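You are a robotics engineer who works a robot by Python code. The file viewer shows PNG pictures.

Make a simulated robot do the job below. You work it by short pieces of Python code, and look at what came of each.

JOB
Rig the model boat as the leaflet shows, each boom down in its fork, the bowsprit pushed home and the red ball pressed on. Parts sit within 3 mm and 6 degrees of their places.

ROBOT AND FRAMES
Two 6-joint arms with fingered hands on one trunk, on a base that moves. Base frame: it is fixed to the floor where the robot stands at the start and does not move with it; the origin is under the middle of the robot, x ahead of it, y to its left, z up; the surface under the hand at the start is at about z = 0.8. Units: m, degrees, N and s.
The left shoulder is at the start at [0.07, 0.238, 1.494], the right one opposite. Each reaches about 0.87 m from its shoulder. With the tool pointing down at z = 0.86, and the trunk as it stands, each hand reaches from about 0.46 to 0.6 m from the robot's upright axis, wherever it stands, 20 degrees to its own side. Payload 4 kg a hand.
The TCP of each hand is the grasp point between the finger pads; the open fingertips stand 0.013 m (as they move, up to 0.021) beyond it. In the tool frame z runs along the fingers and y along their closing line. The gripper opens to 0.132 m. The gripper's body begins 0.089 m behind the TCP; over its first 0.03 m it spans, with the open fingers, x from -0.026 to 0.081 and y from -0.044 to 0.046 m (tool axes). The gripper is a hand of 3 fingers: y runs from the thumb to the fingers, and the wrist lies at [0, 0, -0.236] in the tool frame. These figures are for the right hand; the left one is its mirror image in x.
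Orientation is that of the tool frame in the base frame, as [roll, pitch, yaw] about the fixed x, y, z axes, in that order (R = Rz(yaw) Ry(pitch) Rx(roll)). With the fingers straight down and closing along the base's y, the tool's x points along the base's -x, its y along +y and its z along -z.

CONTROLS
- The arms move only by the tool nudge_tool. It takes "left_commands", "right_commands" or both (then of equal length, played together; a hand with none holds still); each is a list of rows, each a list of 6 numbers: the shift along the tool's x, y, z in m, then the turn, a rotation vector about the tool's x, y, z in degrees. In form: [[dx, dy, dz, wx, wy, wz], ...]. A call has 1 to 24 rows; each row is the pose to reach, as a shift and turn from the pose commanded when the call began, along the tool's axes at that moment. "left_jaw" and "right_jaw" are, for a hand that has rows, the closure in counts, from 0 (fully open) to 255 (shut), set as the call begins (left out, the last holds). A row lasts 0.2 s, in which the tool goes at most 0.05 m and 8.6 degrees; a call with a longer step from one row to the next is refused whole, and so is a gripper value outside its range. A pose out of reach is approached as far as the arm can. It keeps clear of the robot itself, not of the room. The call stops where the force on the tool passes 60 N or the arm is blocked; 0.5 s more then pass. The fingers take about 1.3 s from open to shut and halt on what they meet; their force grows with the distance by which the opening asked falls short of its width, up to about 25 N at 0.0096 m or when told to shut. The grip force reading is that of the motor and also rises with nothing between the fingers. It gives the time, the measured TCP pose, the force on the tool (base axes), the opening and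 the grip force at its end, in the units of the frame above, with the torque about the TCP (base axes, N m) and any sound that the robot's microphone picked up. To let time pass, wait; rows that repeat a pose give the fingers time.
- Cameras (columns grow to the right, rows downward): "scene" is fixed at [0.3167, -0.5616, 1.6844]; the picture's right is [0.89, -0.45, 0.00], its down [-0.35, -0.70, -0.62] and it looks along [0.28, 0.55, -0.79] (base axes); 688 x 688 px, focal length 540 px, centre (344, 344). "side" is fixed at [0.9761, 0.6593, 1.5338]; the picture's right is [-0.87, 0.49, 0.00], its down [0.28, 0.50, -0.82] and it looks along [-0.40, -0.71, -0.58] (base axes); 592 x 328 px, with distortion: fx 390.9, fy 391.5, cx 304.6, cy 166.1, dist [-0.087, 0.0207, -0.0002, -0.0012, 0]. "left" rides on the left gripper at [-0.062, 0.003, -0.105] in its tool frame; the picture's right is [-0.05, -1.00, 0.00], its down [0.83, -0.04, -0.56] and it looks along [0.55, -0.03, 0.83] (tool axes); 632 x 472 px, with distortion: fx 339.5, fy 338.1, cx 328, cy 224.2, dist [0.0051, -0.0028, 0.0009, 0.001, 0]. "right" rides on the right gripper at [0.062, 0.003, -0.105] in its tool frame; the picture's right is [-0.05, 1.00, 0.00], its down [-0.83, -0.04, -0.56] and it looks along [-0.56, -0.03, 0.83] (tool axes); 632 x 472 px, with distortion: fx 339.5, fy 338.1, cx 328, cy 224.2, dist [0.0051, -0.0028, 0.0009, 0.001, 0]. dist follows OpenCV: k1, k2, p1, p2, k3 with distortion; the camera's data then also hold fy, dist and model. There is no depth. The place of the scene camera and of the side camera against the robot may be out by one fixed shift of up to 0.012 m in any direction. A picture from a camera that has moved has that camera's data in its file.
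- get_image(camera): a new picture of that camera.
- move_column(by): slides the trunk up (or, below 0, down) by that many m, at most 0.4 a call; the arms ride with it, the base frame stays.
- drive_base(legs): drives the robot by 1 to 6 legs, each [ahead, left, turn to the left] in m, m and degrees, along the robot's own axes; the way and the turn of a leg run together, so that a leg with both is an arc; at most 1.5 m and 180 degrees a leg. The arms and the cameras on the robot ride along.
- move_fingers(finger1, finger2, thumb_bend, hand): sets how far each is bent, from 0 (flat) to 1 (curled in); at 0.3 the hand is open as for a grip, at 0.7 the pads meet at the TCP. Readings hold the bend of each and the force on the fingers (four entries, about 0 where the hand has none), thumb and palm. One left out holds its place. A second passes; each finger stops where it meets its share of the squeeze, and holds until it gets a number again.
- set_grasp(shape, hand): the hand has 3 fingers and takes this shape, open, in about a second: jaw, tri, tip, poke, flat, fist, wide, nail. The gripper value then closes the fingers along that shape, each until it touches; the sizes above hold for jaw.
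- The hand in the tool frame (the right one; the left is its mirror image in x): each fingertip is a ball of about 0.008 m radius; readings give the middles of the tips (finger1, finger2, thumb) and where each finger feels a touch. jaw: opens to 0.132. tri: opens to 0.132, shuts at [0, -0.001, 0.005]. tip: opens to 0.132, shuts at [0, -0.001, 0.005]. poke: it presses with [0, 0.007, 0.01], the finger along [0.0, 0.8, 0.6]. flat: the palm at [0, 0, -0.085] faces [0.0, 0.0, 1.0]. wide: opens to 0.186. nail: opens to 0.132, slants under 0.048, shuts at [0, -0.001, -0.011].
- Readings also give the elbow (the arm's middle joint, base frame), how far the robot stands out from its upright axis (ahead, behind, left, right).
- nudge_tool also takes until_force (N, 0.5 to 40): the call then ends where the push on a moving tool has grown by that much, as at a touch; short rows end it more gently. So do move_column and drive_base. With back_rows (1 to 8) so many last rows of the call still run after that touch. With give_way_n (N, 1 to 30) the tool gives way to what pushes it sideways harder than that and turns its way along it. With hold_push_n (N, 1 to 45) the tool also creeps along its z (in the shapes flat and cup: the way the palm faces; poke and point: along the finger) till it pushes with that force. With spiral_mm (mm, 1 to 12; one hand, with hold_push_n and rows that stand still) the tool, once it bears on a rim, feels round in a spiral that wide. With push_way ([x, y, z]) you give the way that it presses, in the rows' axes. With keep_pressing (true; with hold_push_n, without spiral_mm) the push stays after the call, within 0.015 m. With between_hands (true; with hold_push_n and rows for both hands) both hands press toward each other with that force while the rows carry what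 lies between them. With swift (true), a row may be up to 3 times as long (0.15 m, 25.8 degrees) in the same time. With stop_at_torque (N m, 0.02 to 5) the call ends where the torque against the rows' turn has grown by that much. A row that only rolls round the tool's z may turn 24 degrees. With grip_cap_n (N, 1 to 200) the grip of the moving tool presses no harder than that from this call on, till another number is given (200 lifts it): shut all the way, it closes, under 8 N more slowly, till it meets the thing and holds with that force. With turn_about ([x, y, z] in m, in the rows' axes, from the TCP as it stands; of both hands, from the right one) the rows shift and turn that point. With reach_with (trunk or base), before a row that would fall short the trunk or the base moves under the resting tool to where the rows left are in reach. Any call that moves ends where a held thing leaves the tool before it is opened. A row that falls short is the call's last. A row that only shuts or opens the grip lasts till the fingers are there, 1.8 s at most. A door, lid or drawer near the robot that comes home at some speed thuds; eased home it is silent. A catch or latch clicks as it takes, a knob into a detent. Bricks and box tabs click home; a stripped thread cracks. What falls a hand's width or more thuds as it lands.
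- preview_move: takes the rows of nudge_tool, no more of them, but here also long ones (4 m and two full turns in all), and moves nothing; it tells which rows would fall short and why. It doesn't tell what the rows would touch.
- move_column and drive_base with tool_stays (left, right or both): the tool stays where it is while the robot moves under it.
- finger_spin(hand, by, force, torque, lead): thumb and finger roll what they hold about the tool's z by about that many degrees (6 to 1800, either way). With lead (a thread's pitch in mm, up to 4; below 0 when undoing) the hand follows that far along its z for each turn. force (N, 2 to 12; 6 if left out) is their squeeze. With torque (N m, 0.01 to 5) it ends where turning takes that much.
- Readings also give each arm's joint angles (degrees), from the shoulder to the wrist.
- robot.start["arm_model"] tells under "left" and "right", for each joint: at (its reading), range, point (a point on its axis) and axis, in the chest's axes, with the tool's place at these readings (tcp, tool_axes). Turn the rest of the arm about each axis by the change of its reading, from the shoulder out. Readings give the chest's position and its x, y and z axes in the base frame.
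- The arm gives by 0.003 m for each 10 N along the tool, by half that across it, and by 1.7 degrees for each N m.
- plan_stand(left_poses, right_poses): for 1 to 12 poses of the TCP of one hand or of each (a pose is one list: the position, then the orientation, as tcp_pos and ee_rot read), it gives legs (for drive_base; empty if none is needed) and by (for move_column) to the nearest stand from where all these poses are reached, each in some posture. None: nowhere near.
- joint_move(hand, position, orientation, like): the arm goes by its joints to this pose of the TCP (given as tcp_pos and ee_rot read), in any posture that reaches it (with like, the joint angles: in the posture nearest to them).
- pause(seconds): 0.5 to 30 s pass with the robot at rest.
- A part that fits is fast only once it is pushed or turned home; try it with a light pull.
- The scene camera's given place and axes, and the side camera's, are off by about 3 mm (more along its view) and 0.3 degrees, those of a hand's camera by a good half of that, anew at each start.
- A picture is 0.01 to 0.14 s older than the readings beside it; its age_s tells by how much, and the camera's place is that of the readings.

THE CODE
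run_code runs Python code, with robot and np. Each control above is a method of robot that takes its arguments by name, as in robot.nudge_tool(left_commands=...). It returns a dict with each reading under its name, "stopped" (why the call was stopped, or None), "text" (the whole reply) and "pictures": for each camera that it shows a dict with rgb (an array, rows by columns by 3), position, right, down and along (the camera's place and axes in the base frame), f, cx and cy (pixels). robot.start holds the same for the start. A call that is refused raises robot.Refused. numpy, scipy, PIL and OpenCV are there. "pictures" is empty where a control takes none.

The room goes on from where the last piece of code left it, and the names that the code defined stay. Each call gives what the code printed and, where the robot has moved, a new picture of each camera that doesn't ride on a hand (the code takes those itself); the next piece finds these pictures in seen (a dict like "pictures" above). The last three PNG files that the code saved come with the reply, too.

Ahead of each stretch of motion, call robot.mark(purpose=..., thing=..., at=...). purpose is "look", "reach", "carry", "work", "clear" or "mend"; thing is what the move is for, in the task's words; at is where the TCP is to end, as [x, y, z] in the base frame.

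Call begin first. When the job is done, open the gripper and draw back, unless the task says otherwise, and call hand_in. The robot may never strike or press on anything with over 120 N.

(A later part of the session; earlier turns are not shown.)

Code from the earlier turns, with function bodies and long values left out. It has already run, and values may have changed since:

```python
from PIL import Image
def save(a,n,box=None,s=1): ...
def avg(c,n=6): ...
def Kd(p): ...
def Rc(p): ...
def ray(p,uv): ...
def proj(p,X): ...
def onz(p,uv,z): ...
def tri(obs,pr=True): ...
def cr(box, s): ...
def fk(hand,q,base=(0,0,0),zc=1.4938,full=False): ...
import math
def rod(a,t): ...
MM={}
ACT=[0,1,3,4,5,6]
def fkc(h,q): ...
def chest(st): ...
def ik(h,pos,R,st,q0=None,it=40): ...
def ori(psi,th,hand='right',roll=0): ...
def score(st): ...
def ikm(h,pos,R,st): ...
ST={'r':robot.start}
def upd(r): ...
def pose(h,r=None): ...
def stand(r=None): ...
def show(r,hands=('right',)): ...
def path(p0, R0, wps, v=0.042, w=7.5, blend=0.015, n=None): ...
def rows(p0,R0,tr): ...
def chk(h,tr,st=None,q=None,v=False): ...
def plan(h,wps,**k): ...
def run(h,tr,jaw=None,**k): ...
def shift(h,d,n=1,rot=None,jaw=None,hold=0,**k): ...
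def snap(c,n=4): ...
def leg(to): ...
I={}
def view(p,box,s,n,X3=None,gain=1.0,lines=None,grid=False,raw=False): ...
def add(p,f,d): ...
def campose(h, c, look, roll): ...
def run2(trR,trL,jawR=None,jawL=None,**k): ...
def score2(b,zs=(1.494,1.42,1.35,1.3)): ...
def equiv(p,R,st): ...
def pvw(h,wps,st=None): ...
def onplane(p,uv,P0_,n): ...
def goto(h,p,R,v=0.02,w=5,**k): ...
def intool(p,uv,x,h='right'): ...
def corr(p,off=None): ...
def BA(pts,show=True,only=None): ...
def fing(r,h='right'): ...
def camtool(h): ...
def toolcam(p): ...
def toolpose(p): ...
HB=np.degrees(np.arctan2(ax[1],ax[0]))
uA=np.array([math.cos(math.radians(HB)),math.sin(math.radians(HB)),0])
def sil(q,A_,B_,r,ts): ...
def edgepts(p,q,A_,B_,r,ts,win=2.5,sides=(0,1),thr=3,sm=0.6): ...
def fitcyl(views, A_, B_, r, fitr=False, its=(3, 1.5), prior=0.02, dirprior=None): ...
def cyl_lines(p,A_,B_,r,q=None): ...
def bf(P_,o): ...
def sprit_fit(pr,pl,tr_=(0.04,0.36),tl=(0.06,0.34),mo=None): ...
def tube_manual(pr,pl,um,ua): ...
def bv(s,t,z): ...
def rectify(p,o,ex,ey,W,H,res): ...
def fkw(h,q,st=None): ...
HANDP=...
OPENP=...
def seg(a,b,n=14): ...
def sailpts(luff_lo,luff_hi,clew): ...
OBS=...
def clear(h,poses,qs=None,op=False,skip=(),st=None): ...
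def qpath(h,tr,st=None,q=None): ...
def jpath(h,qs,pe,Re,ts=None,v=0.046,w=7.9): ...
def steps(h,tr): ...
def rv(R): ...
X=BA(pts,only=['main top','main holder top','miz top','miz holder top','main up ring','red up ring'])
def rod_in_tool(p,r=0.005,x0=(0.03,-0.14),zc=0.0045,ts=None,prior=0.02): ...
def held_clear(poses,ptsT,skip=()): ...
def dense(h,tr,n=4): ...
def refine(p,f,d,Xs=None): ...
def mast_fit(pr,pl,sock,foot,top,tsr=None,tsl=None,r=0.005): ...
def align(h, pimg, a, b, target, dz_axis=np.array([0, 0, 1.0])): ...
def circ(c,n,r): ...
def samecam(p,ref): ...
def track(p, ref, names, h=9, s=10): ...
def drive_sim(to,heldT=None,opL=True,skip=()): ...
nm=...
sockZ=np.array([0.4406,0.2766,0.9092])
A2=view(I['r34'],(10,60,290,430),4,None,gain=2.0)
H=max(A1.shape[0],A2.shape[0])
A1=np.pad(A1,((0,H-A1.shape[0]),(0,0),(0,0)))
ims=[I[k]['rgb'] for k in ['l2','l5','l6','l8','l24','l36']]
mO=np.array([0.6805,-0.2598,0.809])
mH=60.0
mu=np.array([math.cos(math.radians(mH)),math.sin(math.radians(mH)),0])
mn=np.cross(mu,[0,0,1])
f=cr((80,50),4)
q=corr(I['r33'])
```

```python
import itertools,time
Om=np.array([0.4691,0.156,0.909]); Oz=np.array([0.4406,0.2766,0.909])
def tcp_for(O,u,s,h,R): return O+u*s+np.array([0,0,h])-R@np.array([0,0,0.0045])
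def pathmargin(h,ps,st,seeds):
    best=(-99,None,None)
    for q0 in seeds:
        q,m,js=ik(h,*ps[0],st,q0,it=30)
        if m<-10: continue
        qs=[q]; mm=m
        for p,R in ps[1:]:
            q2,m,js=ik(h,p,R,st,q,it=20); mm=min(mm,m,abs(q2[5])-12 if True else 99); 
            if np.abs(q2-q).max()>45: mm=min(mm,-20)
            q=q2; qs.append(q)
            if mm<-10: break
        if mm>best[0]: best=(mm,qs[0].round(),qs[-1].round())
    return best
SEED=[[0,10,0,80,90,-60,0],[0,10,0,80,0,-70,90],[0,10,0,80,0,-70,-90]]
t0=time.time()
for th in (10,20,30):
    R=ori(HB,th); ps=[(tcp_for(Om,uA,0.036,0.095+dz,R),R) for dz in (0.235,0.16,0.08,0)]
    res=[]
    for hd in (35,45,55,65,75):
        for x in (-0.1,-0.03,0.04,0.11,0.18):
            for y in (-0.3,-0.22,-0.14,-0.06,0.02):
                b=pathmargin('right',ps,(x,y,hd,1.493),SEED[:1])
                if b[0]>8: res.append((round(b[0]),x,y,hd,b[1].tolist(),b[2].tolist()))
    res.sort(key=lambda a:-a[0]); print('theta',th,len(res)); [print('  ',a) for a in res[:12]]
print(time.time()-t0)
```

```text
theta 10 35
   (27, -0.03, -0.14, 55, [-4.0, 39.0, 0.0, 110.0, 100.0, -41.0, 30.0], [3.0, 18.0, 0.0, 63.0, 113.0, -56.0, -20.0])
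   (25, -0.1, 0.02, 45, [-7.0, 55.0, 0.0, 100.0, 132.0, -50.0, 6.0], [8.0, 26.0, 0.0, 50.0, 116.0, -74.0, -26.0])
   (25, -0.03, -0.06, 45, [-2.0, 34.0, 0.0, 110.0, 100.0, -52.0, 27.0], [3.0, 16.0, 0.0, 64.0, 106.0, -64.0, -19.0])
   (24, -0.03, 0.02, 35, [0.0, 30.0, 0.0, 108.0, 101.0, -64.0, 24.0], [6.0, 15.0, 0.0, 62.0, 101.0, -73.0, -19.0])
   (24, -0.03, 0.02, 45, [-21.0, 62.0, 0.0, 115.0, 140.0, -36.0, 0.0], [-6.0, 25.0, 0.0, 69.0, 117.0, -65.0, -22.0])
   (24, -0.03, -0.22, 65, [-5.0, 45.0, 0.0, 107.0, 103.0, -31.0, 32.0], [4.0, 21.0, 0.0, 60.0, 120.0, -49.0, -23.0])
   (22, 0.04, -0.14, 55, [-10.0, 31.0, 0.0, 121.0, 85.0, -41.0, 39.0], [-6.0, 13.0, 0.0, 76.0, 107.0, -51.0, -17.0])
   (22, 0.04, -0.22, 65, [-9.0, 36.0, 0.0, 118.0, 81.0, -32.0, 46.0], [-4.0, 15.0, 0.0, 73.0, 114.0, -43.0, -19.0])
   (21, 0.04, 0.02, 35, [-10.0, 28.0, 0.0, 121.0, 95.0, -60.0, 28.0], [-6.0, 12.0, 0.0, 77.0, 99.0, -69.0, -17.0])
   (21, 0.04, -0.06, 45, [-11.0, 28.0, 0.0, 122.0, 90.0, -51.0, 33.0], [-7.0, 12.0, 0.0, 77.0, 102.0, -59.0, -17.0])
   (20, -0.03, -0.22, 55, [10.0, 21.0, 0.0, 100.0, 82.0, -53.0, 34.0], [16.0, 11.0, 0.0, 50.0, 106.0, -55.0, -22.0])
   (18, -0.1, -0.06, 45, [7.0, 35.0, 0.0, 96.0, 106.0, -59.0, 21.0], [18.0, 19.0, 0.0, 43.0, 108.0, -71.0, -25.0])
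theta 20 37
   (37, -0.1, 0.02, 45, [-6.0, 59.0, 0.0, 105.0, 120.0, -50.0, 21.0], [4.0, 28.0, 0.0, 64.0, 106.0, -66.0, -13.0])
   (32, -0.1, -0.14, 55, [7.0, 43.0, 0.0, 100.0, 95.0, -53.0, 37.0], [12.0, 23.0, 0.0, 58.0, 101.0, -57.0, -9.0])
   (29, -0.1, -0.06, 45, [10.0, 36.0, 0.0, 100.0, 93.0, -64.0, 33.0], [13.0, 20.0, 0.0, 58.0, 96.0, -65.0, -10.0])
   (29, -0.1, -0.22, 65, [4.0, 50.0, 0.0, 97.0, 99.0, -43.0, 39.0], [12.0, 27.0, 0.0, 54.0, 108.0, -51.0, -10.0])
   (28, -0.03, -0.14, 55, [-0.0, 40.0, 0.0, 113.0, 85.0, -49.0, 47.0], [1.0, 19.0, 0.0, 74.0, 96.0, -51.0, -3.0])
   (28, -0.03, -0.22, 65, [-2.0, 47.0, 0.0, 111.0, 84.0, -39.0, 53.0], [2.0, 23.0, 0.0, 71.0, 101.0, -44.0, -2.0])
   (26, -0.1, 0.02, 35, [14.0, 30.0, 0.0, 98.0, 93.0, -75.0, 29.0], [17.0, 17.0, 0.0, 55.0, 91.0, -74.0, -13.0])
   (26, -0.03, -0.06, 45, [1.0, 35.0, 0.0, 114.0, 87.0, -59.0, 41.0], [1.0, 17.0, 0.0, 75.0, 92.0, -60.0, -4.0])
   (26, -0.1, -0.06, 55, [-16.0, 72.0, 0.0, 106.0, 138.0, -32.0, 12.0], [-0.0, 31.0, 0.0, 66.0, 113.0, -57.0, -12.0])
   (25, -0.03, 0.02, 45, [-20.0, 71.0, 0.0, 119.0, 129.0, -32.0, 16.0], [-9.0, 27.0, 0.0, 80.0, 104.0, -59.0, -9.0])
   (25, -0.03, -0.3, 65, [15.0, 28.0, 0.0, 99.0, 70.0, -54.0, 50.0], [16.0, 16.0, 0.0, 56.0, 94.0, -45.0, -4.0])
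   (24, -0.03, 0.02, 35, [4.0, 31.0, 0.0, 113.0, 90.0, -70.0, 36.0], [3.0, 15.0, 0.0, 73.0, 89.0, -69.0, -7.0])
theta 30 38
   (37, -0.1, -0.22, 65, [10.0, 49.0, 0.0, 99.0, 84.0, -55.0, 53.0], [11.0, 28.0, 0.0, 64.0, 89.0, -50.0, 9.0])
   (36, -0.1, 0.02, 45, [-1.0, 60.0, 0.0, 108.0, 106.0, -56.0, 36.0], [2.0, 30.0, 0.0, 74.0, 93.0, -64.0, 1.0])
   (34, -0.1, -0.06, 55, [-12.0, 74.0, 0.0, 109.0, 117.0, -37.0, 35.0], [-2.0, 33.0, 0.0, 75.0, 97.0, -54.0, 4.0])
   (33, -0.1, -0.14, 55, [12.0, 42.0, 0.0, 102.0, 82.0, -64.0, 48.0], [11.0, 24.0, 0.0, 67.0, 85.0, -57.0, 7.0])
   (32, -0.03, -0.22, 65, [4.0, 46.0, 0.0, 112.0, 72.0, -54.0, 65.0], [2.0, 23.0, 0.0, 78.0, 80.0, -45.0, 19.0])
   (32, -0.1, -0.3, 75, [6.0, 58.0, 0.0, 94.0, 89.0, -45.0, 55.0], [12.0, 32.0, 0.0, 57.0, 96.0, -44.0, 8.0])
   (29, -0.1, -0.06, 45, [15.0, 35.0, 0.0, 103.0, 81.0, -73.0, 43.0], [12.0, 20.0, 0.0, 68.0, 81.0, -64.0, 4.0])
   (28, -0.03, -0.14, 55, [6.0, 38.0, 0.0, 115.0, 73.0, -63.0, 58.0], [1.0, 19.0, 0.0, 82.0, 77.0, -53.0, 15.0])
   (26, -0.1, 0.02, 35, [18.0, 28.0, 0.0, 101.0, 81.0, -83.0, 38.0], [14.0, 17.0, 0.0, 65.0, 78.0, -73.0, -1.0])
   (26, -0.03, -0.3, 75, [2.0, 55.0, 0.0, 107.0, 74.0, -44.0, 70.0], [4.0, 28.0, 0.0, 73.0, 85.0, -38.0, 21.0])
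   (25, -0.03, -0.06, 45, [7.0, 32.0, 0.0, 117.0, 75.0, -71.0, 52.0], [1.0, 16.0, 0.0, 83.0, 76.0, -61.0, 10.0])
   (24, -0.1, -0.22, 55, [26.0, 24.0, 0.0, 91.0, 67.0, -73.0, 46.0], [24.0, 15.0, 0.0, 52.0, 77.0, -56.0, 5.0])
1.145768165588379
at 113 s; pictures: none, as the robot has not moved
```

```python
SEEDS=[[0,10,0,80,90,-60,0],[0,10,0,80,0,-70,90],[0,10,0,80,0,-70,-90],[0,40,0,80,-70,-70,0],[0,70,0,80,-40,-70,90],[0,70,0,80,-40,-70,-90],[0,20,0,80,90,60,0]]
def base_ok(x,y,hd):
    # distance of the base centre from the table's front edge
    a=np.array([0.332,0.467]); b=np.array([0.527,-0.575]); t=(b-a)/np.linalg.norm(b-a); n=np.array([t[1],-t[0]])
    d=(np.array([x,y])-a)@n
    return d>0.27 and np.hypot(x-0.38,y-0.41)>0.37
t0=time.time()
for h in ('right',):
  for th in (60,70,80,90):
    for roll in (0,180):
        R=ori(HB+180,th,h,roll); ps=[(tcp_for(Oz,uA,0.025,0.05+dz,R),R) for dz in (0.152,0.075,0)]
        res=[]
        for hd in (-20,0,20,40,60,80):
            for x in (-0.2,-0.1,0.0,0.1):
                for y in (-0.1,0.05,0.2,0.35,0.5,0.65):
                    if not base_ok(x,y,hd): continue
                    b=pathmargin(h,ps,(x,y,hd,1.493),SEEDS[1:6])
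                    if b[0]>3: res.append((round(b[0]),x,y,hd,b[1].tolist(),b[2].tolist()))
        res.sort(key=lambda a:-a[0]); print(h,'theta',th,'roll',roll,len(res)); [print('  ',a) for a in res[:5]]
print(time.time()-t0)
```

```text
right theta 60 roll 0 5
   (11, -0.2, 0.35, 60, [-31.0, 90.0, 0.0, 107.0, 69.0, -89.0, -110.0], [-10.0, 43.0, 0.0, 86.0, 22.0, -98.0, -135.0])
   (9, 0.0, 0.65, 20, [-26.0, 66.0, 0.0, 132.0, 33.0, -106.0, -138.0], [-22.0, 29.0, 0.0, 109.0, -2.0, -93.0, -163.0])
   (4, -0.1, 0.65, 0, [21.0, -1.0, 0.0, 96.0, -31.0, -107.0, 155.0], [17.0, -1.0, 0.0, 74.0, -30.0, -84.0, 168.0])
   (4, 0.0, 0.65, 0, [4.0, -1.0, 0.0, 118.0, -33.0, -111.0, 151.0], [-2.0, -1.0, 0.0, 97.0, -30.0, -87.0, 166.0])
   (3, -0.1, 0.5, 40, [-20.0, 65.0, 0.0, 124.0, 41.0, -112.0, -126.0], [-16.0, 32.0, 0.0, 102.0, 6.0, -101.0, -148.0])
right theta 60 roll 180 7
   (11, -0.2, 0.35, 60, [-31.0, 90.0, 0.0, 107.0, 69.0, -89.0, 70.0], [-10.0, 43.0, 0.0, 86.0, 22.0, -98.0, 45.0])
   (9, 0.0, 0.65, 20, [-26.0, 66.0, 0.0, 132.0, 33.0, -106.0, 42.0], [-22.0, 29.0, 0.0, 109.0, -2.0, -93.0, 17.0])
   (8, -0.2, 0.65, 0, [39.0, -1.0, 0.0, 67.0, -30.0, -97.0, -19.0], [42.0, -0.0, 0.0, 33.0, -31.0, -71.0, -4.0])
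   (8, -0.1, 0.65, 0, [21.0, -1.0, 0.0, 96.0, -31.0, -107.0, -25.0], [17.0, -1.0, 0.0, 74.0, -30.0, -84.0, -12.0])
   (6, -0.2, 0.65, 20, [18.0, 33.0, 0.0, 90.0, 1.0, -109.0, -4.0], [17.0, 24.0, 0.0, 67.0, -7.0, -85.0, 0.0])
right theta 70 roll 0 1
   (15, -0.2, 0.5, 40, [-8.0, 67.0, 0.0, 104.0, 50.0, -100.0, -141.0], [-3.0, 41.0, 0.0, 84.0, 23.0, -90.0, -156.0])
right theta 70 roll 180 4
   (15, -0.2, 0.5, 40, [-8.0, 67.0, 0.0, 104.0, 50.0, -100.0, 39.0], [-3.0, 41.0, 0.0, 84.0, 23.0, -90.0, 24.0])
   (10, -0.1, 0.65, 20, [-5.0, 57.0, 0.0, 112.0, 38.0, -105.0, 21.0], [-5.0, 35.0, 0.0, 92.0, 15.0, -90.0, 9.0])
   (9, -0.2, 0.65, 0, [41.0, 4.0, 0.0, 66.0, -17.0, -101.0, -20.0], [44.0, 3.0, 0.0, 34.0, -18.0, -73.0, -11.0])
   (7, -0.2, 0.65, 20, [18.0, 39.0, 0.0, 88.0, 18.0, -108.0, -1.0], [17.0, 29.0, 0.0, 67.0, 7.0, -85.0, -3.0])
right theta 80 roll 0 3
   (24, -0.2, 0.05, 80, [-11.0, 77.0, 0.0, 92.0, 73.0, -88.0, -110.0], [1.0, 48.0, 0.0, 72.0, 43.0, -87.0, -126.0])
   (19, -0.1, 0.05, 80, [-16.0, 77.0, 0.0, 111.0, 72.0, -89.0, -92.0], [-8.0, 43.0, 0.0, 92.0, 39.0, -92.0, -112.0])
   (5, -0.2, 0.2, 60, [6.0, 52.0, 0.0, 100.0, 47.0, -110.0, -127.0], [5.0, 36.0, 0.0, 80.0, 28.0, -94.0, -139.0])
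right theta 80 roll 180 5
   (24, -0.1, 0.65, 20, [-11.0, 70.0, 0.0, 109.0, 59.0, -90.0, 25.0], [-6.0, 41.0, 0.0, 90.0, 32.0, -85.0, 8.0])
   (24, -0.2, 0.05, 80, [-11.0, 77.0, 0.0, 92.0, 73.0, -88.0, 69.0], [1.0, 48.0, 0.0, 72.0, 43.0, -87.0, 54.0])
   (19, -0.1, 0.05, 80, [-16.0, 77.0, 0.0, 111.0, 72.0, -89.0, 88.0], [-8.0, 43.0, 0.0, 92.0, 39.0, -92.0, 68.0])
   (10, -0.2, 0.65, 20, [19.0, 45.0, 0.0, 85.0, 33.0, -105.0, 0.0], [18.0, 33.0, 0.0, 63.0, 21.0, -84.0, -7.0])
   (5, -0.2, 0.2, 60, [6.0, 52.0, 0.0, 100.0, 47.0, -110.0, 53.0], [5.0, 36.0, 0.0, 80.0, 28.0, -94.0, 41.0])
right theta 90 roll 0 11
   (26, -0.2, 0.2, 60, [-5.0, 67.0, 0.0, 102.0, 67.0, -89.0, -122.0], [-1.0, 43.0, 0.0, 83.0, 43.0, -84.0, -138.0])
   (22, -0.1, 0.2, 60, [-19.0, 77.0, 0.0, 122.0, 69.0, -80.0, -102.0], [-14.0, 39.0, 0.0, 103.0, 38.0, -86.0, -125.0])
   (12, -0.2, -0.1, 80, [28.0, 44.0, 0.0, 70.0, 39.0, -103.0, -128.0], [30.0, 34.0, 0.0, 44.0, 29.0, -80.0, -138.0])
   (11, -0.1, 0.35, 40, [-5.0, 51.0, 0.0, 121.0, 53.0, -104.0, -129.0], [-8.0, 30.0, 0.0, 102.0, 30.0, -92.0, -147.0])
   (7, -0.2, 0.35, 40, [12.0, 44.0, 0.0, 99.0, 46.0, -108.0, -147.0], [9.0, 31.0, 0.0, 80.0, 31.0, -90.0, -158.0])
right theta 90 roll 180 13
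   (33, -0.1, 0.65, 20, [-24.0, 90.0, 0.0, 104.0, 84.0, -66.0, 22.0], [-6.0, 47.0, 0.0, 85.0, 47.0, -81.0, 3.0])
   (26, -0.2, 0.2, 60, [-5.0, 67.0, 0.0, 102.0, 67.0, -89.0, 58.0], [-1.0, 43.0, 0.0, 83.0, 43.0, -84.0, 42.0])
   (22, -0.1, 0.2, 60, [-19.0, 77.0, 0.0, 122.0, 69.0, -81.0, 78.0], [-14.0, 39.0, 0.0, 103.0, 38.0, -86.0, 55.0])
   (13, -0.2, 0.65, 20, [20.0, 49.0, 0.0, 79.0, 46.0, -102.0, -2.0], [20.0, 37.0, 0.0, 57.0, 34.0, -83.0, -12.0])
   (12, -0.2, -0.1, 80, [28.0, 44.0, 0.0, 70.0, 39.0, -103.0, 52.0], [30.0, 34.0, 0.0, 43.0, 29.0, -80.0, 42.0])
18.215184926986694
at 113 s; pictures: none, as the robot has not moved
```

```python
OBS['miz']=seg((0.4406,0.2766,0.909),(0.4406,0.2766,1.051),16)
for th in (15,20,25,30):
    R=ori(mH,th); pg=tcp_for(mO,mu,0.036,0.095,R)
    ps=[(pg-mu*0.075+np.array([0,0,0.06]),R),(pg,R),(pg+np.array([0,0,0.13]),R)]
    print('theta',th,pg); clear('right',[(pg,R),(pg-mu*0.03+np.array([0,0,0.02]),R)])
    res=[]
    for cz in (1.493,1.45,1.40):
      for hd in (10,20,30,40):
        for x in (0.04,0.1,0.16):
            for y in (-0.34,-0.28,-0.22,-0.16,-0.1,-0.04):
                if not base_ok(x,y,hd): continue
                b=pathmargin('right',ps,(x,y,hd,cz),[[0,10,0,80,120,-60,0]])
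                if b[0]>4: res.append((round(b[0]),x,y,hd,cz,b[1].tolist(),b[2].tolist()))
    res.sort(key=lambda a:-a[0]); [print('  ',a) for a in res[:4]]; [print('  top',a) for a in [a for a in res if a[4]>1.49][:5]]
```

```text
theta 15 [ 0.6963 -0.2324  0.9052]
  clear mm {'mainsail': (-12, 0, 0), 'red': (6, 0, 7), 'jib': (22, 0, 6), 'table': (68, 0, 0)}
   (31, 0.16, -0.1, 10, 1.4, [-19.0, 38.0, 0.0, 89.0, 125.0, -48.0, -12.0], [-12.0, 34.0, 0.0, 102.0, 105.0, -45.0, 12.0])
   (31, 0.04, -0.16, 20, 1.4, [-7.0, 37.0, 0.0, 77.0, 124.0, -46.0, -9.0], [0.0, 33.0, 0.0, 87.0, 104.0, -43.0, 13.0])
   (29, 0.1, -0.1, 10, 1.4, [-6.0, 34.0, 0.0, 79.0, 117.0, -54.0, -8.0], [0.0, 29.0, 0.0, 90.0, 100.0, -52.0, 13.0])
   (28, 0.1, -0.04, 10, 1.4, [-5.0, 40.0, 0.0, 71.0, 126.0, -60.0, -14.0], [-1.0, 38.0, 0.0, 85.0, 113.0, -53.0, 5.0])
  top (26, 0.16, -0.16, 20, 1.493, [-20.0, 29.0, 0.0, 75.0, 133.0, -48.0, -32.0], [-18.0, 28.0, 0.0, 91.0, 115.0, -38.0, -9.0])
  top (21, 0.16, -0.1, 20, 1.493, [-21.0, 35.0, 0.0, 69.0, 142.0, -54.0, -36.0], [-22.0, 37.0, 0.0, 88.0, 132.0, -40.0, -19.0])
  top (20, 0.16, -0.22, 20, 1.493, [-19.0, 22.0, 0.0, 79.0, 122.0, -43.0, -26.0], [-15.0, 18.0, 0.0, 93.0, 99.0, -38.0, -1.0])
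  top (18, 0.16, -0.16, 10, 1.493, [-9.0, 21.0, 0.0, 71.0, 113.0, -54.0, -22.0], [-7.0, 16.0, 0.0, 86.0, 96.0, -50.0, -2.0])
  top (18, 0.1, -0.28, 30, 1.493, [-16.0, 24.0, 0.0, 76.0, 131.0, -36.0, -29.0], [-11.0, 22.0, 0.0, 88.0, 105.0, -30.0, -1.0])
theta 20 [ 0.6964 -0.2323  0.9055]
  clear mm {'mainsail': (-12, 0, 0), 'red': (12, 0, 7), 'jib': (22, 0, 6)}
   (35, 0.1, -0.04, 10, 1.4, [-6.0, 42.0, 0.0, 76.0, 120.0, -57.0, -7.0], [-1.0, 39.0, 0.0, 89.0, 106.0, -53.0, 13.0])
   (32, 0.04, -0.16, 20, 1.4, [-8.0, 38.0, 0.0, 81.0, 115.0, -44.0, -0.0], [1.0, 34.0, 0.0, 90.0, 94.0, -44.0, 23.0])
   (32, 0.04, -0.1, 20, 1.4, [-10.0, 45.0, 0.0, 75.0, 128.0, -48.0, -9.0], [-3.0, 44.0, 0.0, 87.0, 110.0, -44.0, 14.0])
   (31, 0.16, -0.1, 10, 1.4, [-19.0, 40.0, 0.0, 93.0, 118.0, -45.0, -4.0], [-12.0, 36.0, 0.0, 105.0, 96.0, -45.0, 22.0])
  top (24, 0.16, -0.16, 20, 1.493, [-22.0, 31.0, 0.0, 81.0, 126.0, -42.0, -23.0], [-19.0, 29.0, 0.0, 95.0, 104.0, -36.0, 3.0])
  top (24, 0.16, -0.1, 20, 1.493, [-24.0, 37.0, 0.0, 75.0, 138.0, -47.0, -30.0], [-23.0, 39.0, 0.0, 92.0, 123.0, -36.0, -9.0])
  top (23, 0.16, -0.1, 10, 1.493, [-10.0, 28.0, 0.0, 71.0, 115.0, -55.0, -19.0], [-9.0, 25.0, 0.0, 87.0, 99.0, -50.0, 2.0])
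  top (21, 0.1, -0.22, 20, 1.493, [-9.0, 23.0, 0.0, 74.0, 110.0, -43.0, -13.0], [-4.0, 19.0, 0.0, 86.0, 88.0, -42.0, 11.0])
  top (21, 0.16, -0.22, 20, 1.493, [-20.0, 23.0, 0.0, 84.0, 113.0, -39.0, -16.0], [-15.0, 19.0, 0.0, 97.0, 87.0, -38.0, 12.0])
theta 25 [ 0.6965 -0.2322  0.9059]
  clear mm {'mainsail': (-12, 0, 0), 'red': (18, 0, 7), 'jib': (22, 0, 6)}
   (36, 0.1, -0.04, 10, 1.4, [-7.0, 43.0, 0.0, 80.0, 114.0, -54.0, -0.0], [-0.0, 40.0, 0.0, 91.0, 98.0, -54.0, 21.0])
   (33, 0.04, -0.16, 20, 1.4, [-8.0, 40.0, 0.0, 85.0, 106.0, -43.0, 10.0], [2.0, 35.0, 0.0, 92.0, 85.0, -47.0, 32.0])
   (33, 0.04, -0.1, 20, 1.4, [-10.0, 47.0, 0.0, 79.0, 121.0, -45.0, -0.0], [-2.0, 45.0, 0.0, 89.0, 101.0, -45.0, 23.0])
   (32, 0.16, -0.1, 10, 1.4, [-20.0, 42.0, 0.0, 97.0, 109.0, -43.0, 5.0], [-11.0, 36.0, 0.0, 107.0, 87.0, -48.0, 31.0])
  top (27, 0.1, -0.16, 20, 1.493, [-12.0, 31.0, 0.0, 76.0, 112.0, -43.0, -10.0], [-8.0, 29.0, 0.0, 88.0, 91.0, -42.0, 15.0])
  top (26, 0.16, -0.1, 10, 1.493, [-12.0, 30.0, 0.0, 77.0, 107.0, -52.0, -11.0], [-9.0, 26.0, 0.0, 91.0, 90.0, -50.0, 11.0])
  top (24, 0.16, -0.16, 20, 1.493, [-24.0, 32.0, 0.0, 86.0, 117.0, -38.0, -13.0], [-19.0, 30.0, 0.0, 99.0, 92.0, -36.0, 16.0])
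  top (22, 0.1, -0.22, 20, 1.493, [-10.0, 24.0, 0.0, 79.0, 99.0, -41.0, -2.0], [-4.0, 19.0, 0.0, 89.0, 77.0, -44.0, 21.0])
  top (22, 0.1, -0.1, 20, 1.493, [-13.0, 37.0, 0.0, 70.0, 124.0, -48.0, -18.0], [-11.0, 38.0, 0.0, 85.0, 107.0, -42.0, 6.0])
theta 30 [ 0.6966 -0.232   0.9062]
  clear mm {'mainsail': (-12, 0, 0), 'red': (25, 0, 7), 'jib': (22, 0, 6)}
   (37, 0.1, -0.04, 10, 1.4, [-7.0, 44.0, 0.0, 84.0, 106.0, -54.0, 8.0], [1.0, 40.0, 0.0, 94.0, 90.0, -57.0, 28.0])
   (36, 0.04, -0.1, 20, 1.4, [-11.0, 49.0, 0.0, 83.0, 112.0, -44.0, 9.0], [-1.0, 45.0, 0.0, 91.0, 92.0, -48.0, 32.0])
   (34, 0.04, -0.04, 20, 1.4, [-13.0, 54.0, 0.0, 75.0, 126.0, -48.0, -2.0], [-5.0, 54.0, 0.0, 86.0, 109.0, -46.0, 21.0])
   (33, 0.04, -0.16, 20, 1.4, [-7.0, 41.0, 0.0, 88.0, 96.0, -44.0, 20.0], [4.0, 35.0, 0.0, 94.0, 77.0, -52.0, 40.0])
  top (29, 0.1, -0.1, 20, 1.493, [-15.0, 39.0, 0.0, 75.0, 116.0, -44.0, -8.0], [-11.0, 39.0, 0.0, 89.0, 96.0, -42.0, 17.0])
  top (28, 0.1, -0.16, 20, 1.493, [-13.0, 32.0, 0.0, 80.0, 102.0, -42.0, 1.0], [-7.0, 29.0, 0.0, 91.0, 81.0, -44.0, 25.0])
  top (27, 0.16, -0.16, 20, 1.493, [-24.0, 34.0, 0.0, 90.0, 106.0, -36.0, -1.0], [-18.0, 31.0, 0.0, 102.0, 80.0, -39.0, 28.0])
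  top (26, 0.16, -0.1, 10, 1.493, [-13.0, 30.0, 0.0, 81.0, 99.0, -50.0, -2.0], [-8.0, 26.0, 0.0, 94.0, 80.0, -52.0, 20.0])
  top (25, 0.04, -0.22, 30, 1.493, [-12.0, 35.0, 0.0, 77.0, 108.0, -35.0, 2.0], [-5.0, 33.0, 0.0, 86.0, 83.0, -37.0, 29.0])
at 113 s; pictures: none, as the robot has not moved
```

```python
p0,R0=pose('right'); f=cr((190,130),5); q=corr(I['l40'])
for nme,u,y in [('cam front top',(927,103),0),('cam front bot',(960,170),0),('cam back bot',(1080,100),-0.012),('cam back top',(1043,37),-0.012),('stalk front',(965,250),0),('palm top front',(870,330),0),('box front bot',(873,690),0),('box back bot',(1020,700),-0.015),('palm bot',(850,610),-0.02)]:
    P=onplane(q,f(*u),p0+R0[:,1]*y,R0[:,1]); print(nme,(R0.T@(P-p0)*1000).round(1))
```

```text
cam front top [  70.1   -0.  -104.7]
cam front bot [  58.    -0.  -112.1]
cam back bot [  72.3  -12.  -133. ]
cam back top [  83.   -12.  -125.4]
stalk front [  42.8   -0.  -114.5]
palm top front [ 25.7  -0.  -97.4]
box front bot [ -49.     0.  -104.1]
box back bot [ -41.8  -15.  -133.7]
palm bot [ -26.2  -20.  -100. ]
at 113 s; pictures: none, as the robot has not moved
```

```python
TH=25; SC,HC=0.033,0.105
Rp=ori(mH,TH); pg=tcp_for(mO,mu,SC,HC,Rp); Rb=ori(HB,TH); pb=tcp_for(Om,uA,SC,HC,Rb); print(pg,pb)
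for stP in [(-0.02,-0.08,45,1.493),(-0.04,-0.06,45,1.493),(-0.03,-0.04,42,1.493),(-0.02,-0.02,38,1.493),(0.0,-0.06,42,1.493)]:
    ps=[(pb+np.array([0,0,dz]),Rb) for dz in (0.245,0.16,0.08,0)]
    print(stP,pathmargin('right',ps,stP,[[0,10,0,80,90,-60,0]]))
stT=(0.08,-0.19,26,1.493)
ps=[(pg-mu*0.075+np.array([0,0,0.06]),Rp),(pg,Rp),(pg+np.array([0,0,0.13]),Rp)]
print(pathmargin('right',ps,stT,[[0,10,0,80,120,-60,0]]))
p0,R0=pose('right'); q0=np.array(ST['r']['right_joint angles'],float)
def cf(fwd,left,z,st=None):
    st=st or stand(); return np.r_[np.array(st[:2])+rod((0,0,1),math.radians(st[2]))[:2,:2]@np.array([fwd,left]),z]
p1=p0-R0[:,2]*0.05; q1=ik('right',p1,R0,stand(),q0)[0]; print(q1.round())
for fwd,left,z,ps_,th in [(0.31,-0.23,1.06,30,30),(0.30,-0.22,1.06,34,35),(0.32,-0.2,1.08,34,35),(0.31,-0.22,1.05,25,45)]:
    pe=cf(fwd,left,z); Re=ori(stand()[2]+ps_,th); qe,m,js=ik('right',pe,Re,stand(),[-40,20,0,120,90,-30,0]); print(pe,qe.round(),m,js[2],js[4])
```

```text
[ 0.695  -0.2348  0.9159] [0.4625 0.1842 1.0159]
(-0.02, -0.08, 45, 1.493) (np.float64(23.618438074587168), array([  7.,  30.,   0., 117.,  76., -69.,  51.]), array([  1.,  15.,   0.,  82.,  80., -60.,   6.]))
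(-0.04, -0.06, 45, 1.493) (np.float64(27.401216129711216), array([  6.,  37.,   0., 116.,  83., -65.,  49.]), array([  1.,  18.,   0.,  80.,  85., -61.,   4.]))
(-0.03, -0.04, 42, 1.493) (np.float64(25.656914961761146), array([  6.,  34.,   0., 117.,  82., -68.,  48.]), array([  1.,  17.,   0.,  81.,  83., -63.,   4.]))
(-0.02, -0.02, 38, 1.493) (np.float64(22.773060420309072), array([  8.,  28.,   0., 118.,  80., -74.,  47.]), array([  1.,  14.,   0.,  82.,  80., -66.,   3.]))
(0.0, -0.06, 42, 1.493) (np.float64(21.094112711435894), array([  6.,  25.,   0., 121.,  74., -73.,  51.]), array([ -1.,  12.,   0.,  85.,  77., -62.,   6.]))
(np.float64(22.883094579341474), array([-17.,  35.,   0.,  79., 120., -37., -10.]), array([-11.,  34.,   0.,  91.,  95., -35.,  19.]))
[-37.  -2.   0.  95. -15.  32. 103.]
[0.3794 0.1511 1.06  ] [-58.  39.   0. 128.  59.  -7.  50.] 8.49930429935447 [ 0.2484 -0.3106  1.3337] [ 0.338  -0.0495  1.1779]
[0.3653 0.1502 1.06  ] [-58.  42.   0. 131.  42. -13.  68.] 8.117774897596043 [ 0.2644 -0.313   1.3412] [ 0.3394 -0.0417  1.1956]
[0.3637 0.1785 1.08  ] [-53.  37.   0. 135.  39. -23.  69.] 9.053790341384598 [ 0.2456 -0.2998  1.3157] [ 0.3378 -0.0135  1.2158]
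[0.372  0.1577 1.05  ] [-52.  28.   0. 136.  23. -36.  82.] 7.9720469601073205 [ 0.2029 -0.2847  1.2951] [ 0.324  -0.0024  1.2172]
at 113 s; pictures: none, as the robot has not moved
```

```python
pe=cf(0.45,-0.22,1.22); Re=ori(stand()[2]+28,27); qe,m,js=ik('right',pe,Re,stand(),[-20,20,0,120,60,-50,50]); print(pe,qe.round(),m,js[2],js[4])
p1=p0-R0[:,2]*0.035+np.array([0,0,0.004]); q1=ik('right',p1,R0,stand(),q0)[0]
p2=p0-R0[:,2]*0.06+np.array([0,0,0.06]); R2=ori(54,8); q2=ik('right',p2,R2,stand(),q1)[0]; print(q1.round(),q2.round())
p3=p0-R0[:,2]*0.05+np.array([0,0,0.13]); R3=ori(54,22); q3=ik('right',p3,R3,stand(),[-30,0,0,120,10,-20,80])[0]; print(q3.round())
```

```text
[0.4651 0.2622 1.22  ] [-31.  62.   0. 141.  21. -31. 123.] 2.545488776234407 [ 0.4045 -0.2582  1.3497] [0.4151 0.0578 1.3274]
[-35.  -2.   0.  95. -16.  30. 104.] [-46.  -4.   0. 118. -38.  13. 124.]
[-47.  -9.   0. 141.  19. -29.  62.]
at 113 s; pictures: none, as the robot has not moved
```

```python
def drive_sim2(to,P,heldT=None,hh='right',op={'left':True,'right':False},skip=(),st0=None):
    st0=st0 or stand(); x,y,h,_=st0; th=math.radians(to[2]-h); d=rod((0,0,1),math.radians(-h))[:2,:2]@np.array([to[0]-x,to[1]-y])
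    if abs(th)>1e-3: d=np.linalg.solve(np.array([[math.sin(th),-(1-math.cos(th))],[1-math.cos(th),math.sin(th)]])/th,d)
    lg=[d[0],d[1],to[2]-h]; out={k:[] for k in P}
    for t in np.linspace(0,1,30):
        th=math.radians(lg[2]*t); d=np.array(lg[:2])*t
        if abs(th)>1e-4: d=np.array([[math.sin(th),-(1-math.cos(th))],[1-math.cos(th),math.sin(th)]])/th@d
        xy=np.array(st0[:2])+rod((0,0,1),math.radians(st0[2]))[:2,:2]@d; st=(xy[0],xy[1],st0[2]+lg[2]*t,st0[3])
        o,Rch=chest(st0); o2,Rch2=chest(st); M=Rch2@Rch.T
        for h in out: p,R=P[h]; out[h].append((o2+M@(p-o),M@R))
    print('drive',np.round(lg,3),{h:out[h][-1][0].round(3).tolist() for h in out})
    for h in out: clear(h,out[h],op=op[h],skip=skip)
    if heldT is not None: held_clear(out[hh],heldT,skip=skip)
    return {h:out[h][-1] for h in out}
pA=p0-R0[:,2]*0.115+np.array([0,0,0.02]); RA=ori(56,6)
trA=[(p0,R0)]+plan('right',[(p0-R0[:,2]*0.035,R0),(pA,RA)],v=0.035)
qs=qpath('right',trA); chk('right',trA); clear('right',trA,qs,skip=('boat','miz')); print(pvw('right',trA))
stT=(0.06,-0.2,28,1.493)
E=drive_sim2(stT,{'right':(pA,RA),'left':pose('left')})
```

```text
right 6 margins [7, 7, 7, 8, 9, 10] maxstep 6 q end [-50.   1.   0. 109. -16.  27. 104.] elbow [ 0.0768 -0.2035  1.2649] wrist [ 0.2441 -0.0146  1.0732]
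  clear mm {'mainmast': (24, 2, 4)}
every row is in reach
drive [ -0.123  -0.252 -20.3  ] {'right': [0.448, -0.229, 1.048], 'left': [0.332, -0.049, 1.087]}
  clear mm {'mainmast': (58, 1, 1)}
  clear mm {}
at 113 s; pictures: scene, side
```

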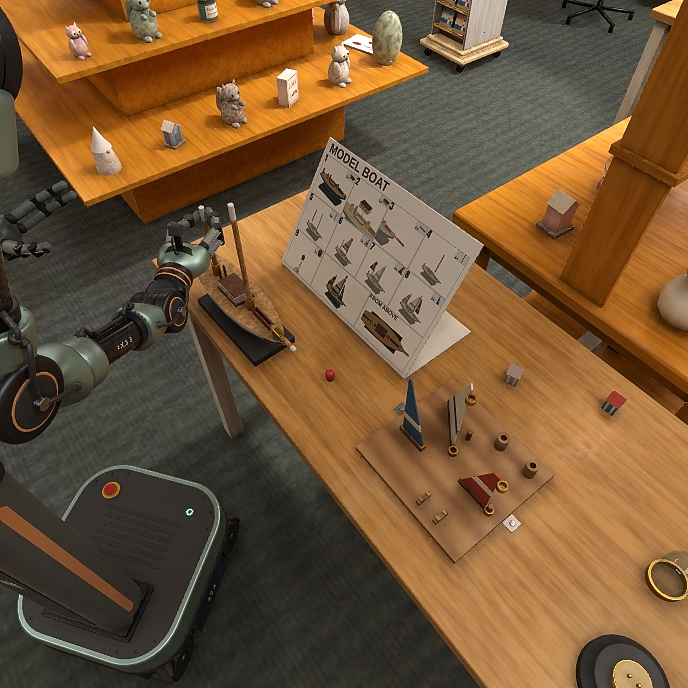

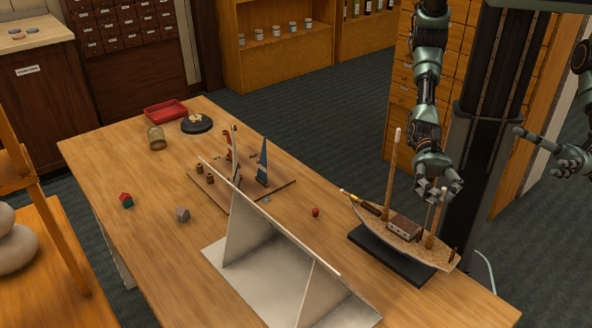

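```python
robot.mark(purpose='clear',thing='short mast',at=pA.round(3).tolist())
r=run('right',trA,jaw=190)
I['r41']=snap('right',3); I['l41']=snap('left',3)
samecam(I['l41'],I['l40']); track(I['l41'],I['l40'],['forkA1','forkA2','forkM1','forkM2','roofAN','roofFF','ball','frame4','sock main'])
view(I['r41'],(200,60,632,440),3,'a.png',[X[k] for k in nm],gain=1.8)
view(I['l41'],(190,100,430,370),4,'b.png',gain=1.4,lines=cyl_lines(I['l41'],sockZ,np.r_[sockZ[:2],1.051],0.00487))
```

```text
t 115.8 stopped: None base [0.0015, 0.0726, 48.3] chest z 1.492
  right [0.3746, 0.1795, 1.0459] [179.6, -84.0, 56.4] F [0.4, 0.0, 0.6] M [0.01, -0.02, 0.0] w 0.0327 g 0.1 q [-49.9, 0.7, 0.0, 107.9, -15.6, 27.0, 103.7]
  tracked ['forkA1', 'forkA2', 'forkM1', 'forkM2', 'roofAN', 'roofFF', 'ball', 'frame4', 'sock main']
  refine left [-0.03 -0.17  0.04] [ 0.03 -0.   -0.  ] res [-0.  -0.   0.1  0.1 -0.  -0.1 -0.  -0.1 -0.  -0.1 -0.   0.   0.  -0.  -0.   0.  -0.   0. ]
at 116 s; pictures: scene, side, a.png, b.png
```

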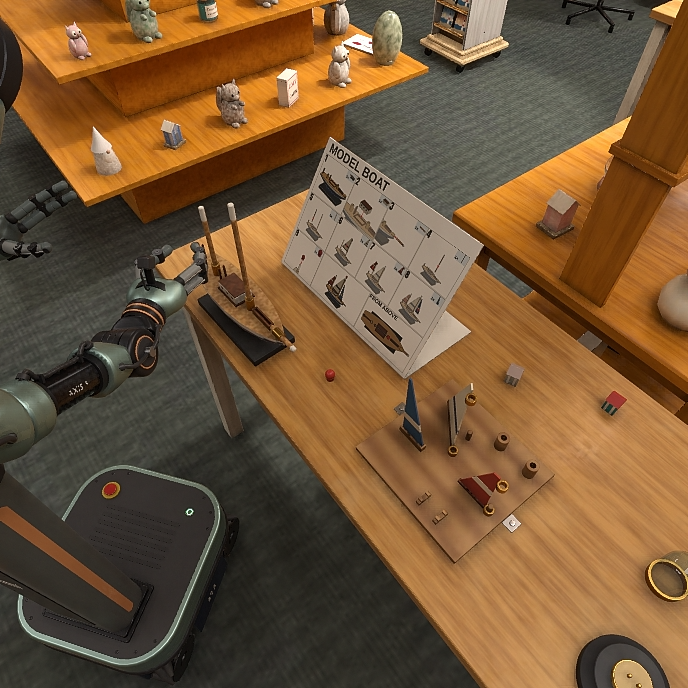

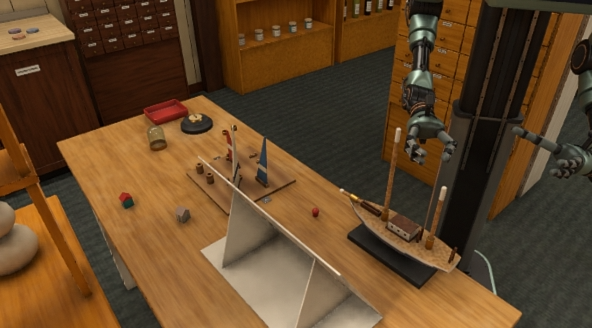

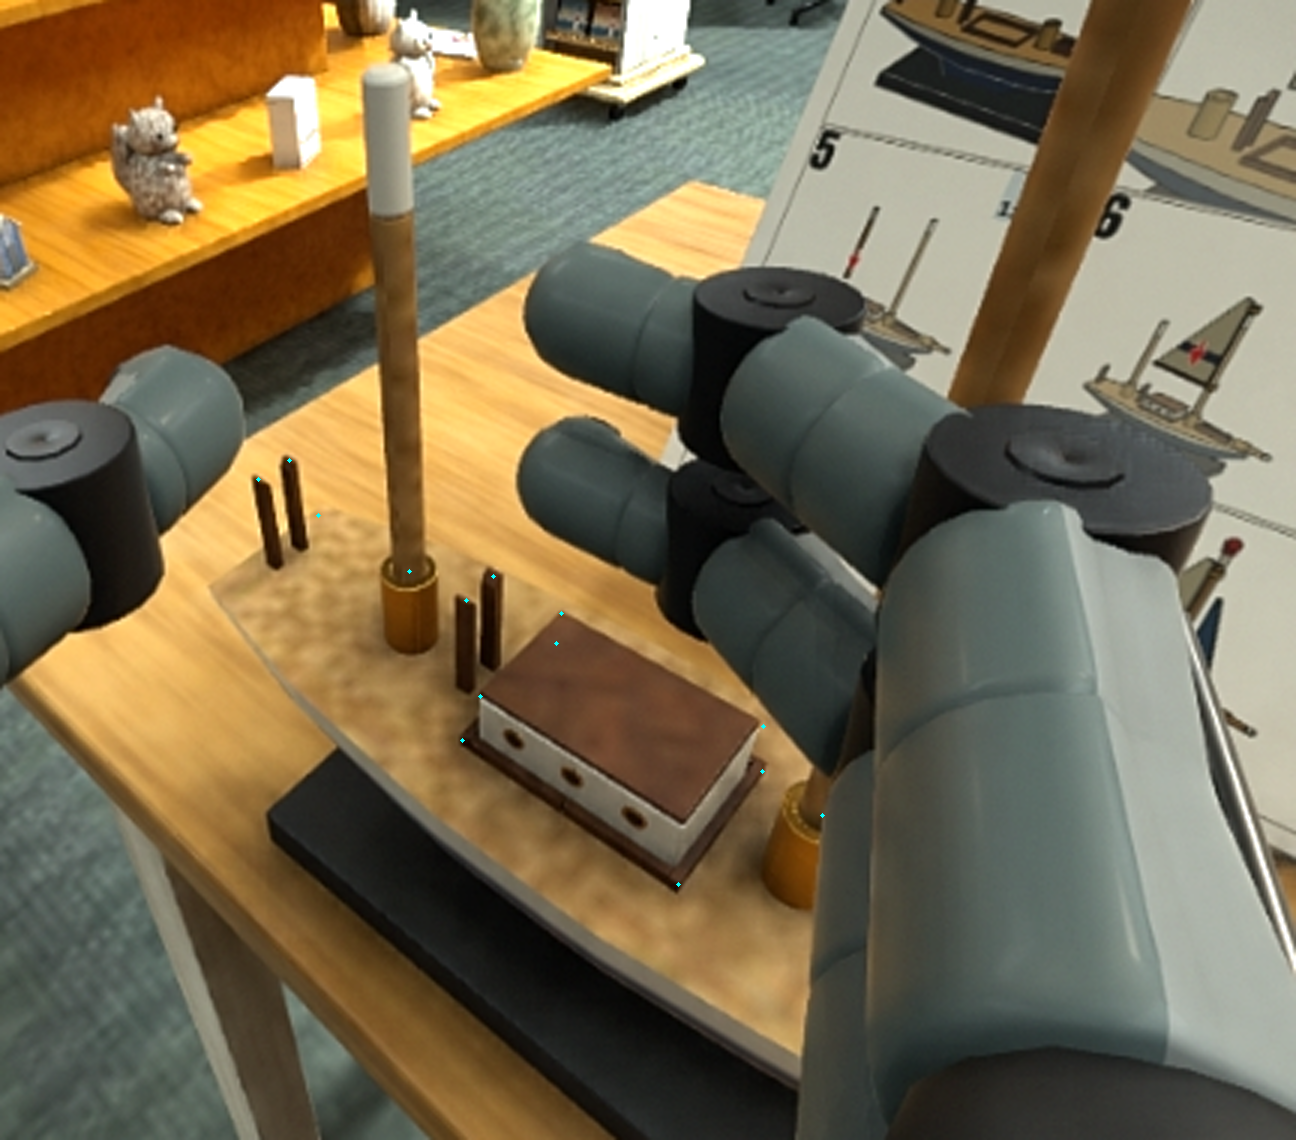

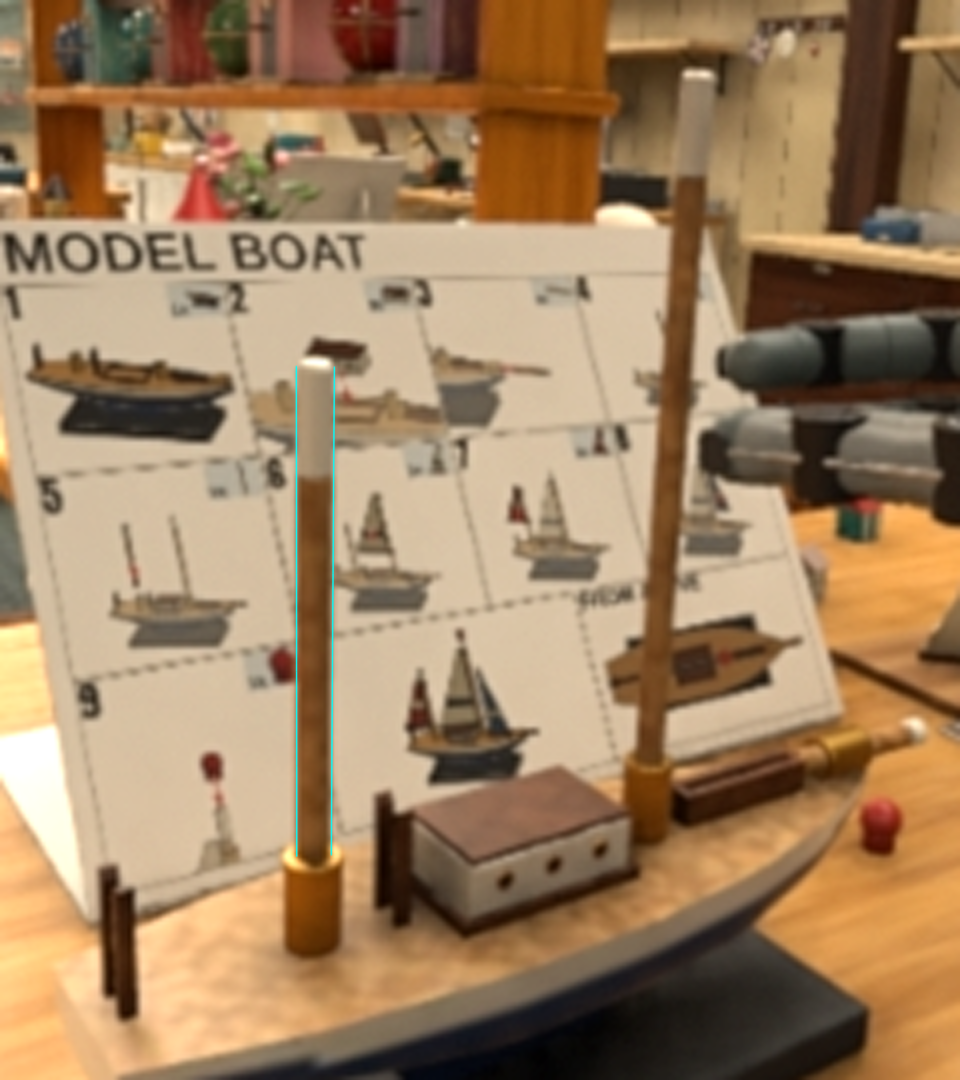

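```python
refine(I['r41'],cr((200,60),3),{'sock miz':(410,571),'forkA1':(289,459),'forkA2':(260,479),'forkM1':(494,574),'forkM2':(466,599),'roofAF':(563,614),'roofAN':(480,697),'frame4':(463,741),'frame3':(678,884),'roofFF':(760,725)})
qr,ql=corr(I['r41']),corr(I['l41'])
za,zb,rr,_=fitcyl([(I['r41'],qr,np.linspace(0.1,0.95,30),(0,1)),(I['l41'],ql,np.linspace(0.1,0.75,30),(0,1))],sockZ,np.r_[sockZ[:2],1.051],0.00487,its=(3,1.5)); print('miz',za,zb)
ma,mb,rr,_=fitcyl([(I['r41'],qr,np.linspace(0.62,0.85,16),(0,1)),(I['l41'],ql,np.r_[np.linspace(0.05,0.45,20),np.linspace(0.72,0.85,10)],(0,1))],Om,np.r_[Om[:2],1.131],0.00487,its=(4,1.5),dirprior=0.5); print('main',ma,mb)
def hgt(p,uv,axis_xy):
    q=corr(p); o,v=ray(q,uv); t=((np.array(axis_xy)-o[:2])@v[:2])/(v[:2]@v[:2]); return o[2]+t*v[2]
f=cr((190,100),4)
print('miz top',hgt(I['l41'],f(316,358),zb[:2]),'band',hgt(I['l41'],f(316,474),zb[:2]),'main top',hgt(I['l41'],f(698,70),mb[:2]),'band',hgt(I['l41'],f(691,177),mb[:2]))
f=cr((200,60),3); print('r: miz top',hgt(I['r41'],f(386,73),zb[:2]),'band',hgt(I['r41'],f(391,208),zb[:2]))
view(I['r33'],(290,95,360,200),8,'a.png',[np.array([0.7643,-0.2855,z]) for z in (0.978,0.98,0.982,0.984,0.95,0.948,0.946,0.952)],gain=1.8)
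```

```text
refine right [-0.03 -0.   -0.15] [-0.01 -0.03 -0.05] res [-0.3 -0.   0.2  0.3 -0.4 -0.1 -0.1  0.5  0.1  0.2 -0.6 -0.3  0.3 -0.3 -0.1 -0.3  0.  -0.2  1.1  0.2]
  fit n [60, 60] mad px 0.12 r 4.87
miz [0.4406 0.2769 0.9092] [0.4404 0.2768 1.051 ]
  fit n [29, 56] mad px 0.11 r 4.87
main [0.4685 0.156  0.909 ] [0.4681 0.1557 1.131 ]
miz top 1.053116049134792 band 1.0219984237158684 main top 1.133153619005719 band 1.1021334117386439
r: miz top 1.0508535146137632 band 1.0217525757756158
at 116 s; pictures: a.png
```

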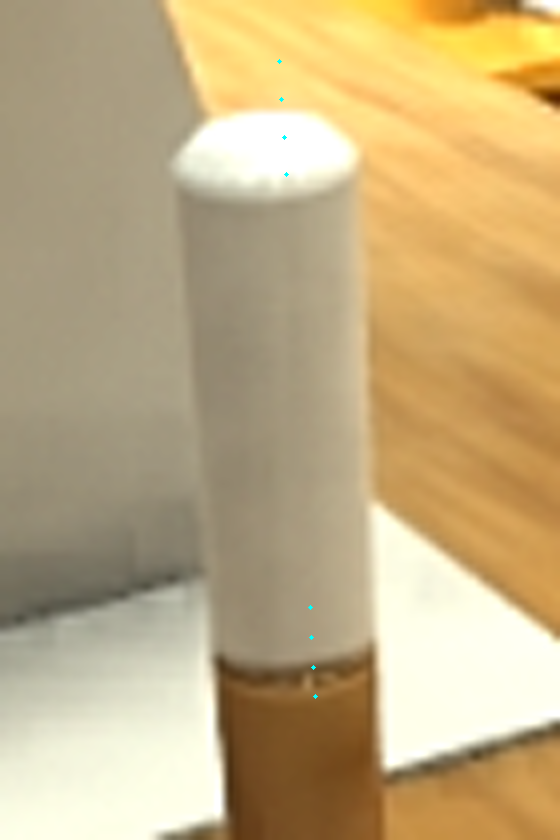

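```python
MT=np.array([0.4683,0.1558,1.1325]); ZT=np.array([0.4404,0.2768,1.0525])
robot.mark(purpose='reach',thing='main sail',at=pg.round(3).tolist())
r=upd(robot.drive_base(legs=[leg(stT)])); show(r,('right','left'))
I['r42']=snap('right',3); I['l42']=snap('left',3)
Image.fromarray(np.hstack([I['r42']['rgb'],I['l42']['rgb']])).save('a.png')
```

```text
t 118.2 stopped: None base [0.0611, -0.199, 28.2] chest z 1.492
  right [0.4525, -0.2292, 1.0464] [-179.6, -84.2, 35.5] F [0.1, -0.8, 0.1] M [-0.03, -0.01, 0.03] w 0.0327 g 0.1 q [-49.9, 0.7, 0.0, 108.0, -15.7, 27.0, 103.8]
  left [0.3367, -0.0487, 1.0877] [0.3, 71.1, -41.0] F [-0.4, 0.0, 0.9] M [0.0, 0.01, 0.05] w 0.1319 g 0.0 q [-23.1, -3.7, 0.0, 84.8, 112.8, -82.2, -33.7]
at 118 s; pictures: scene, side, a.png
```

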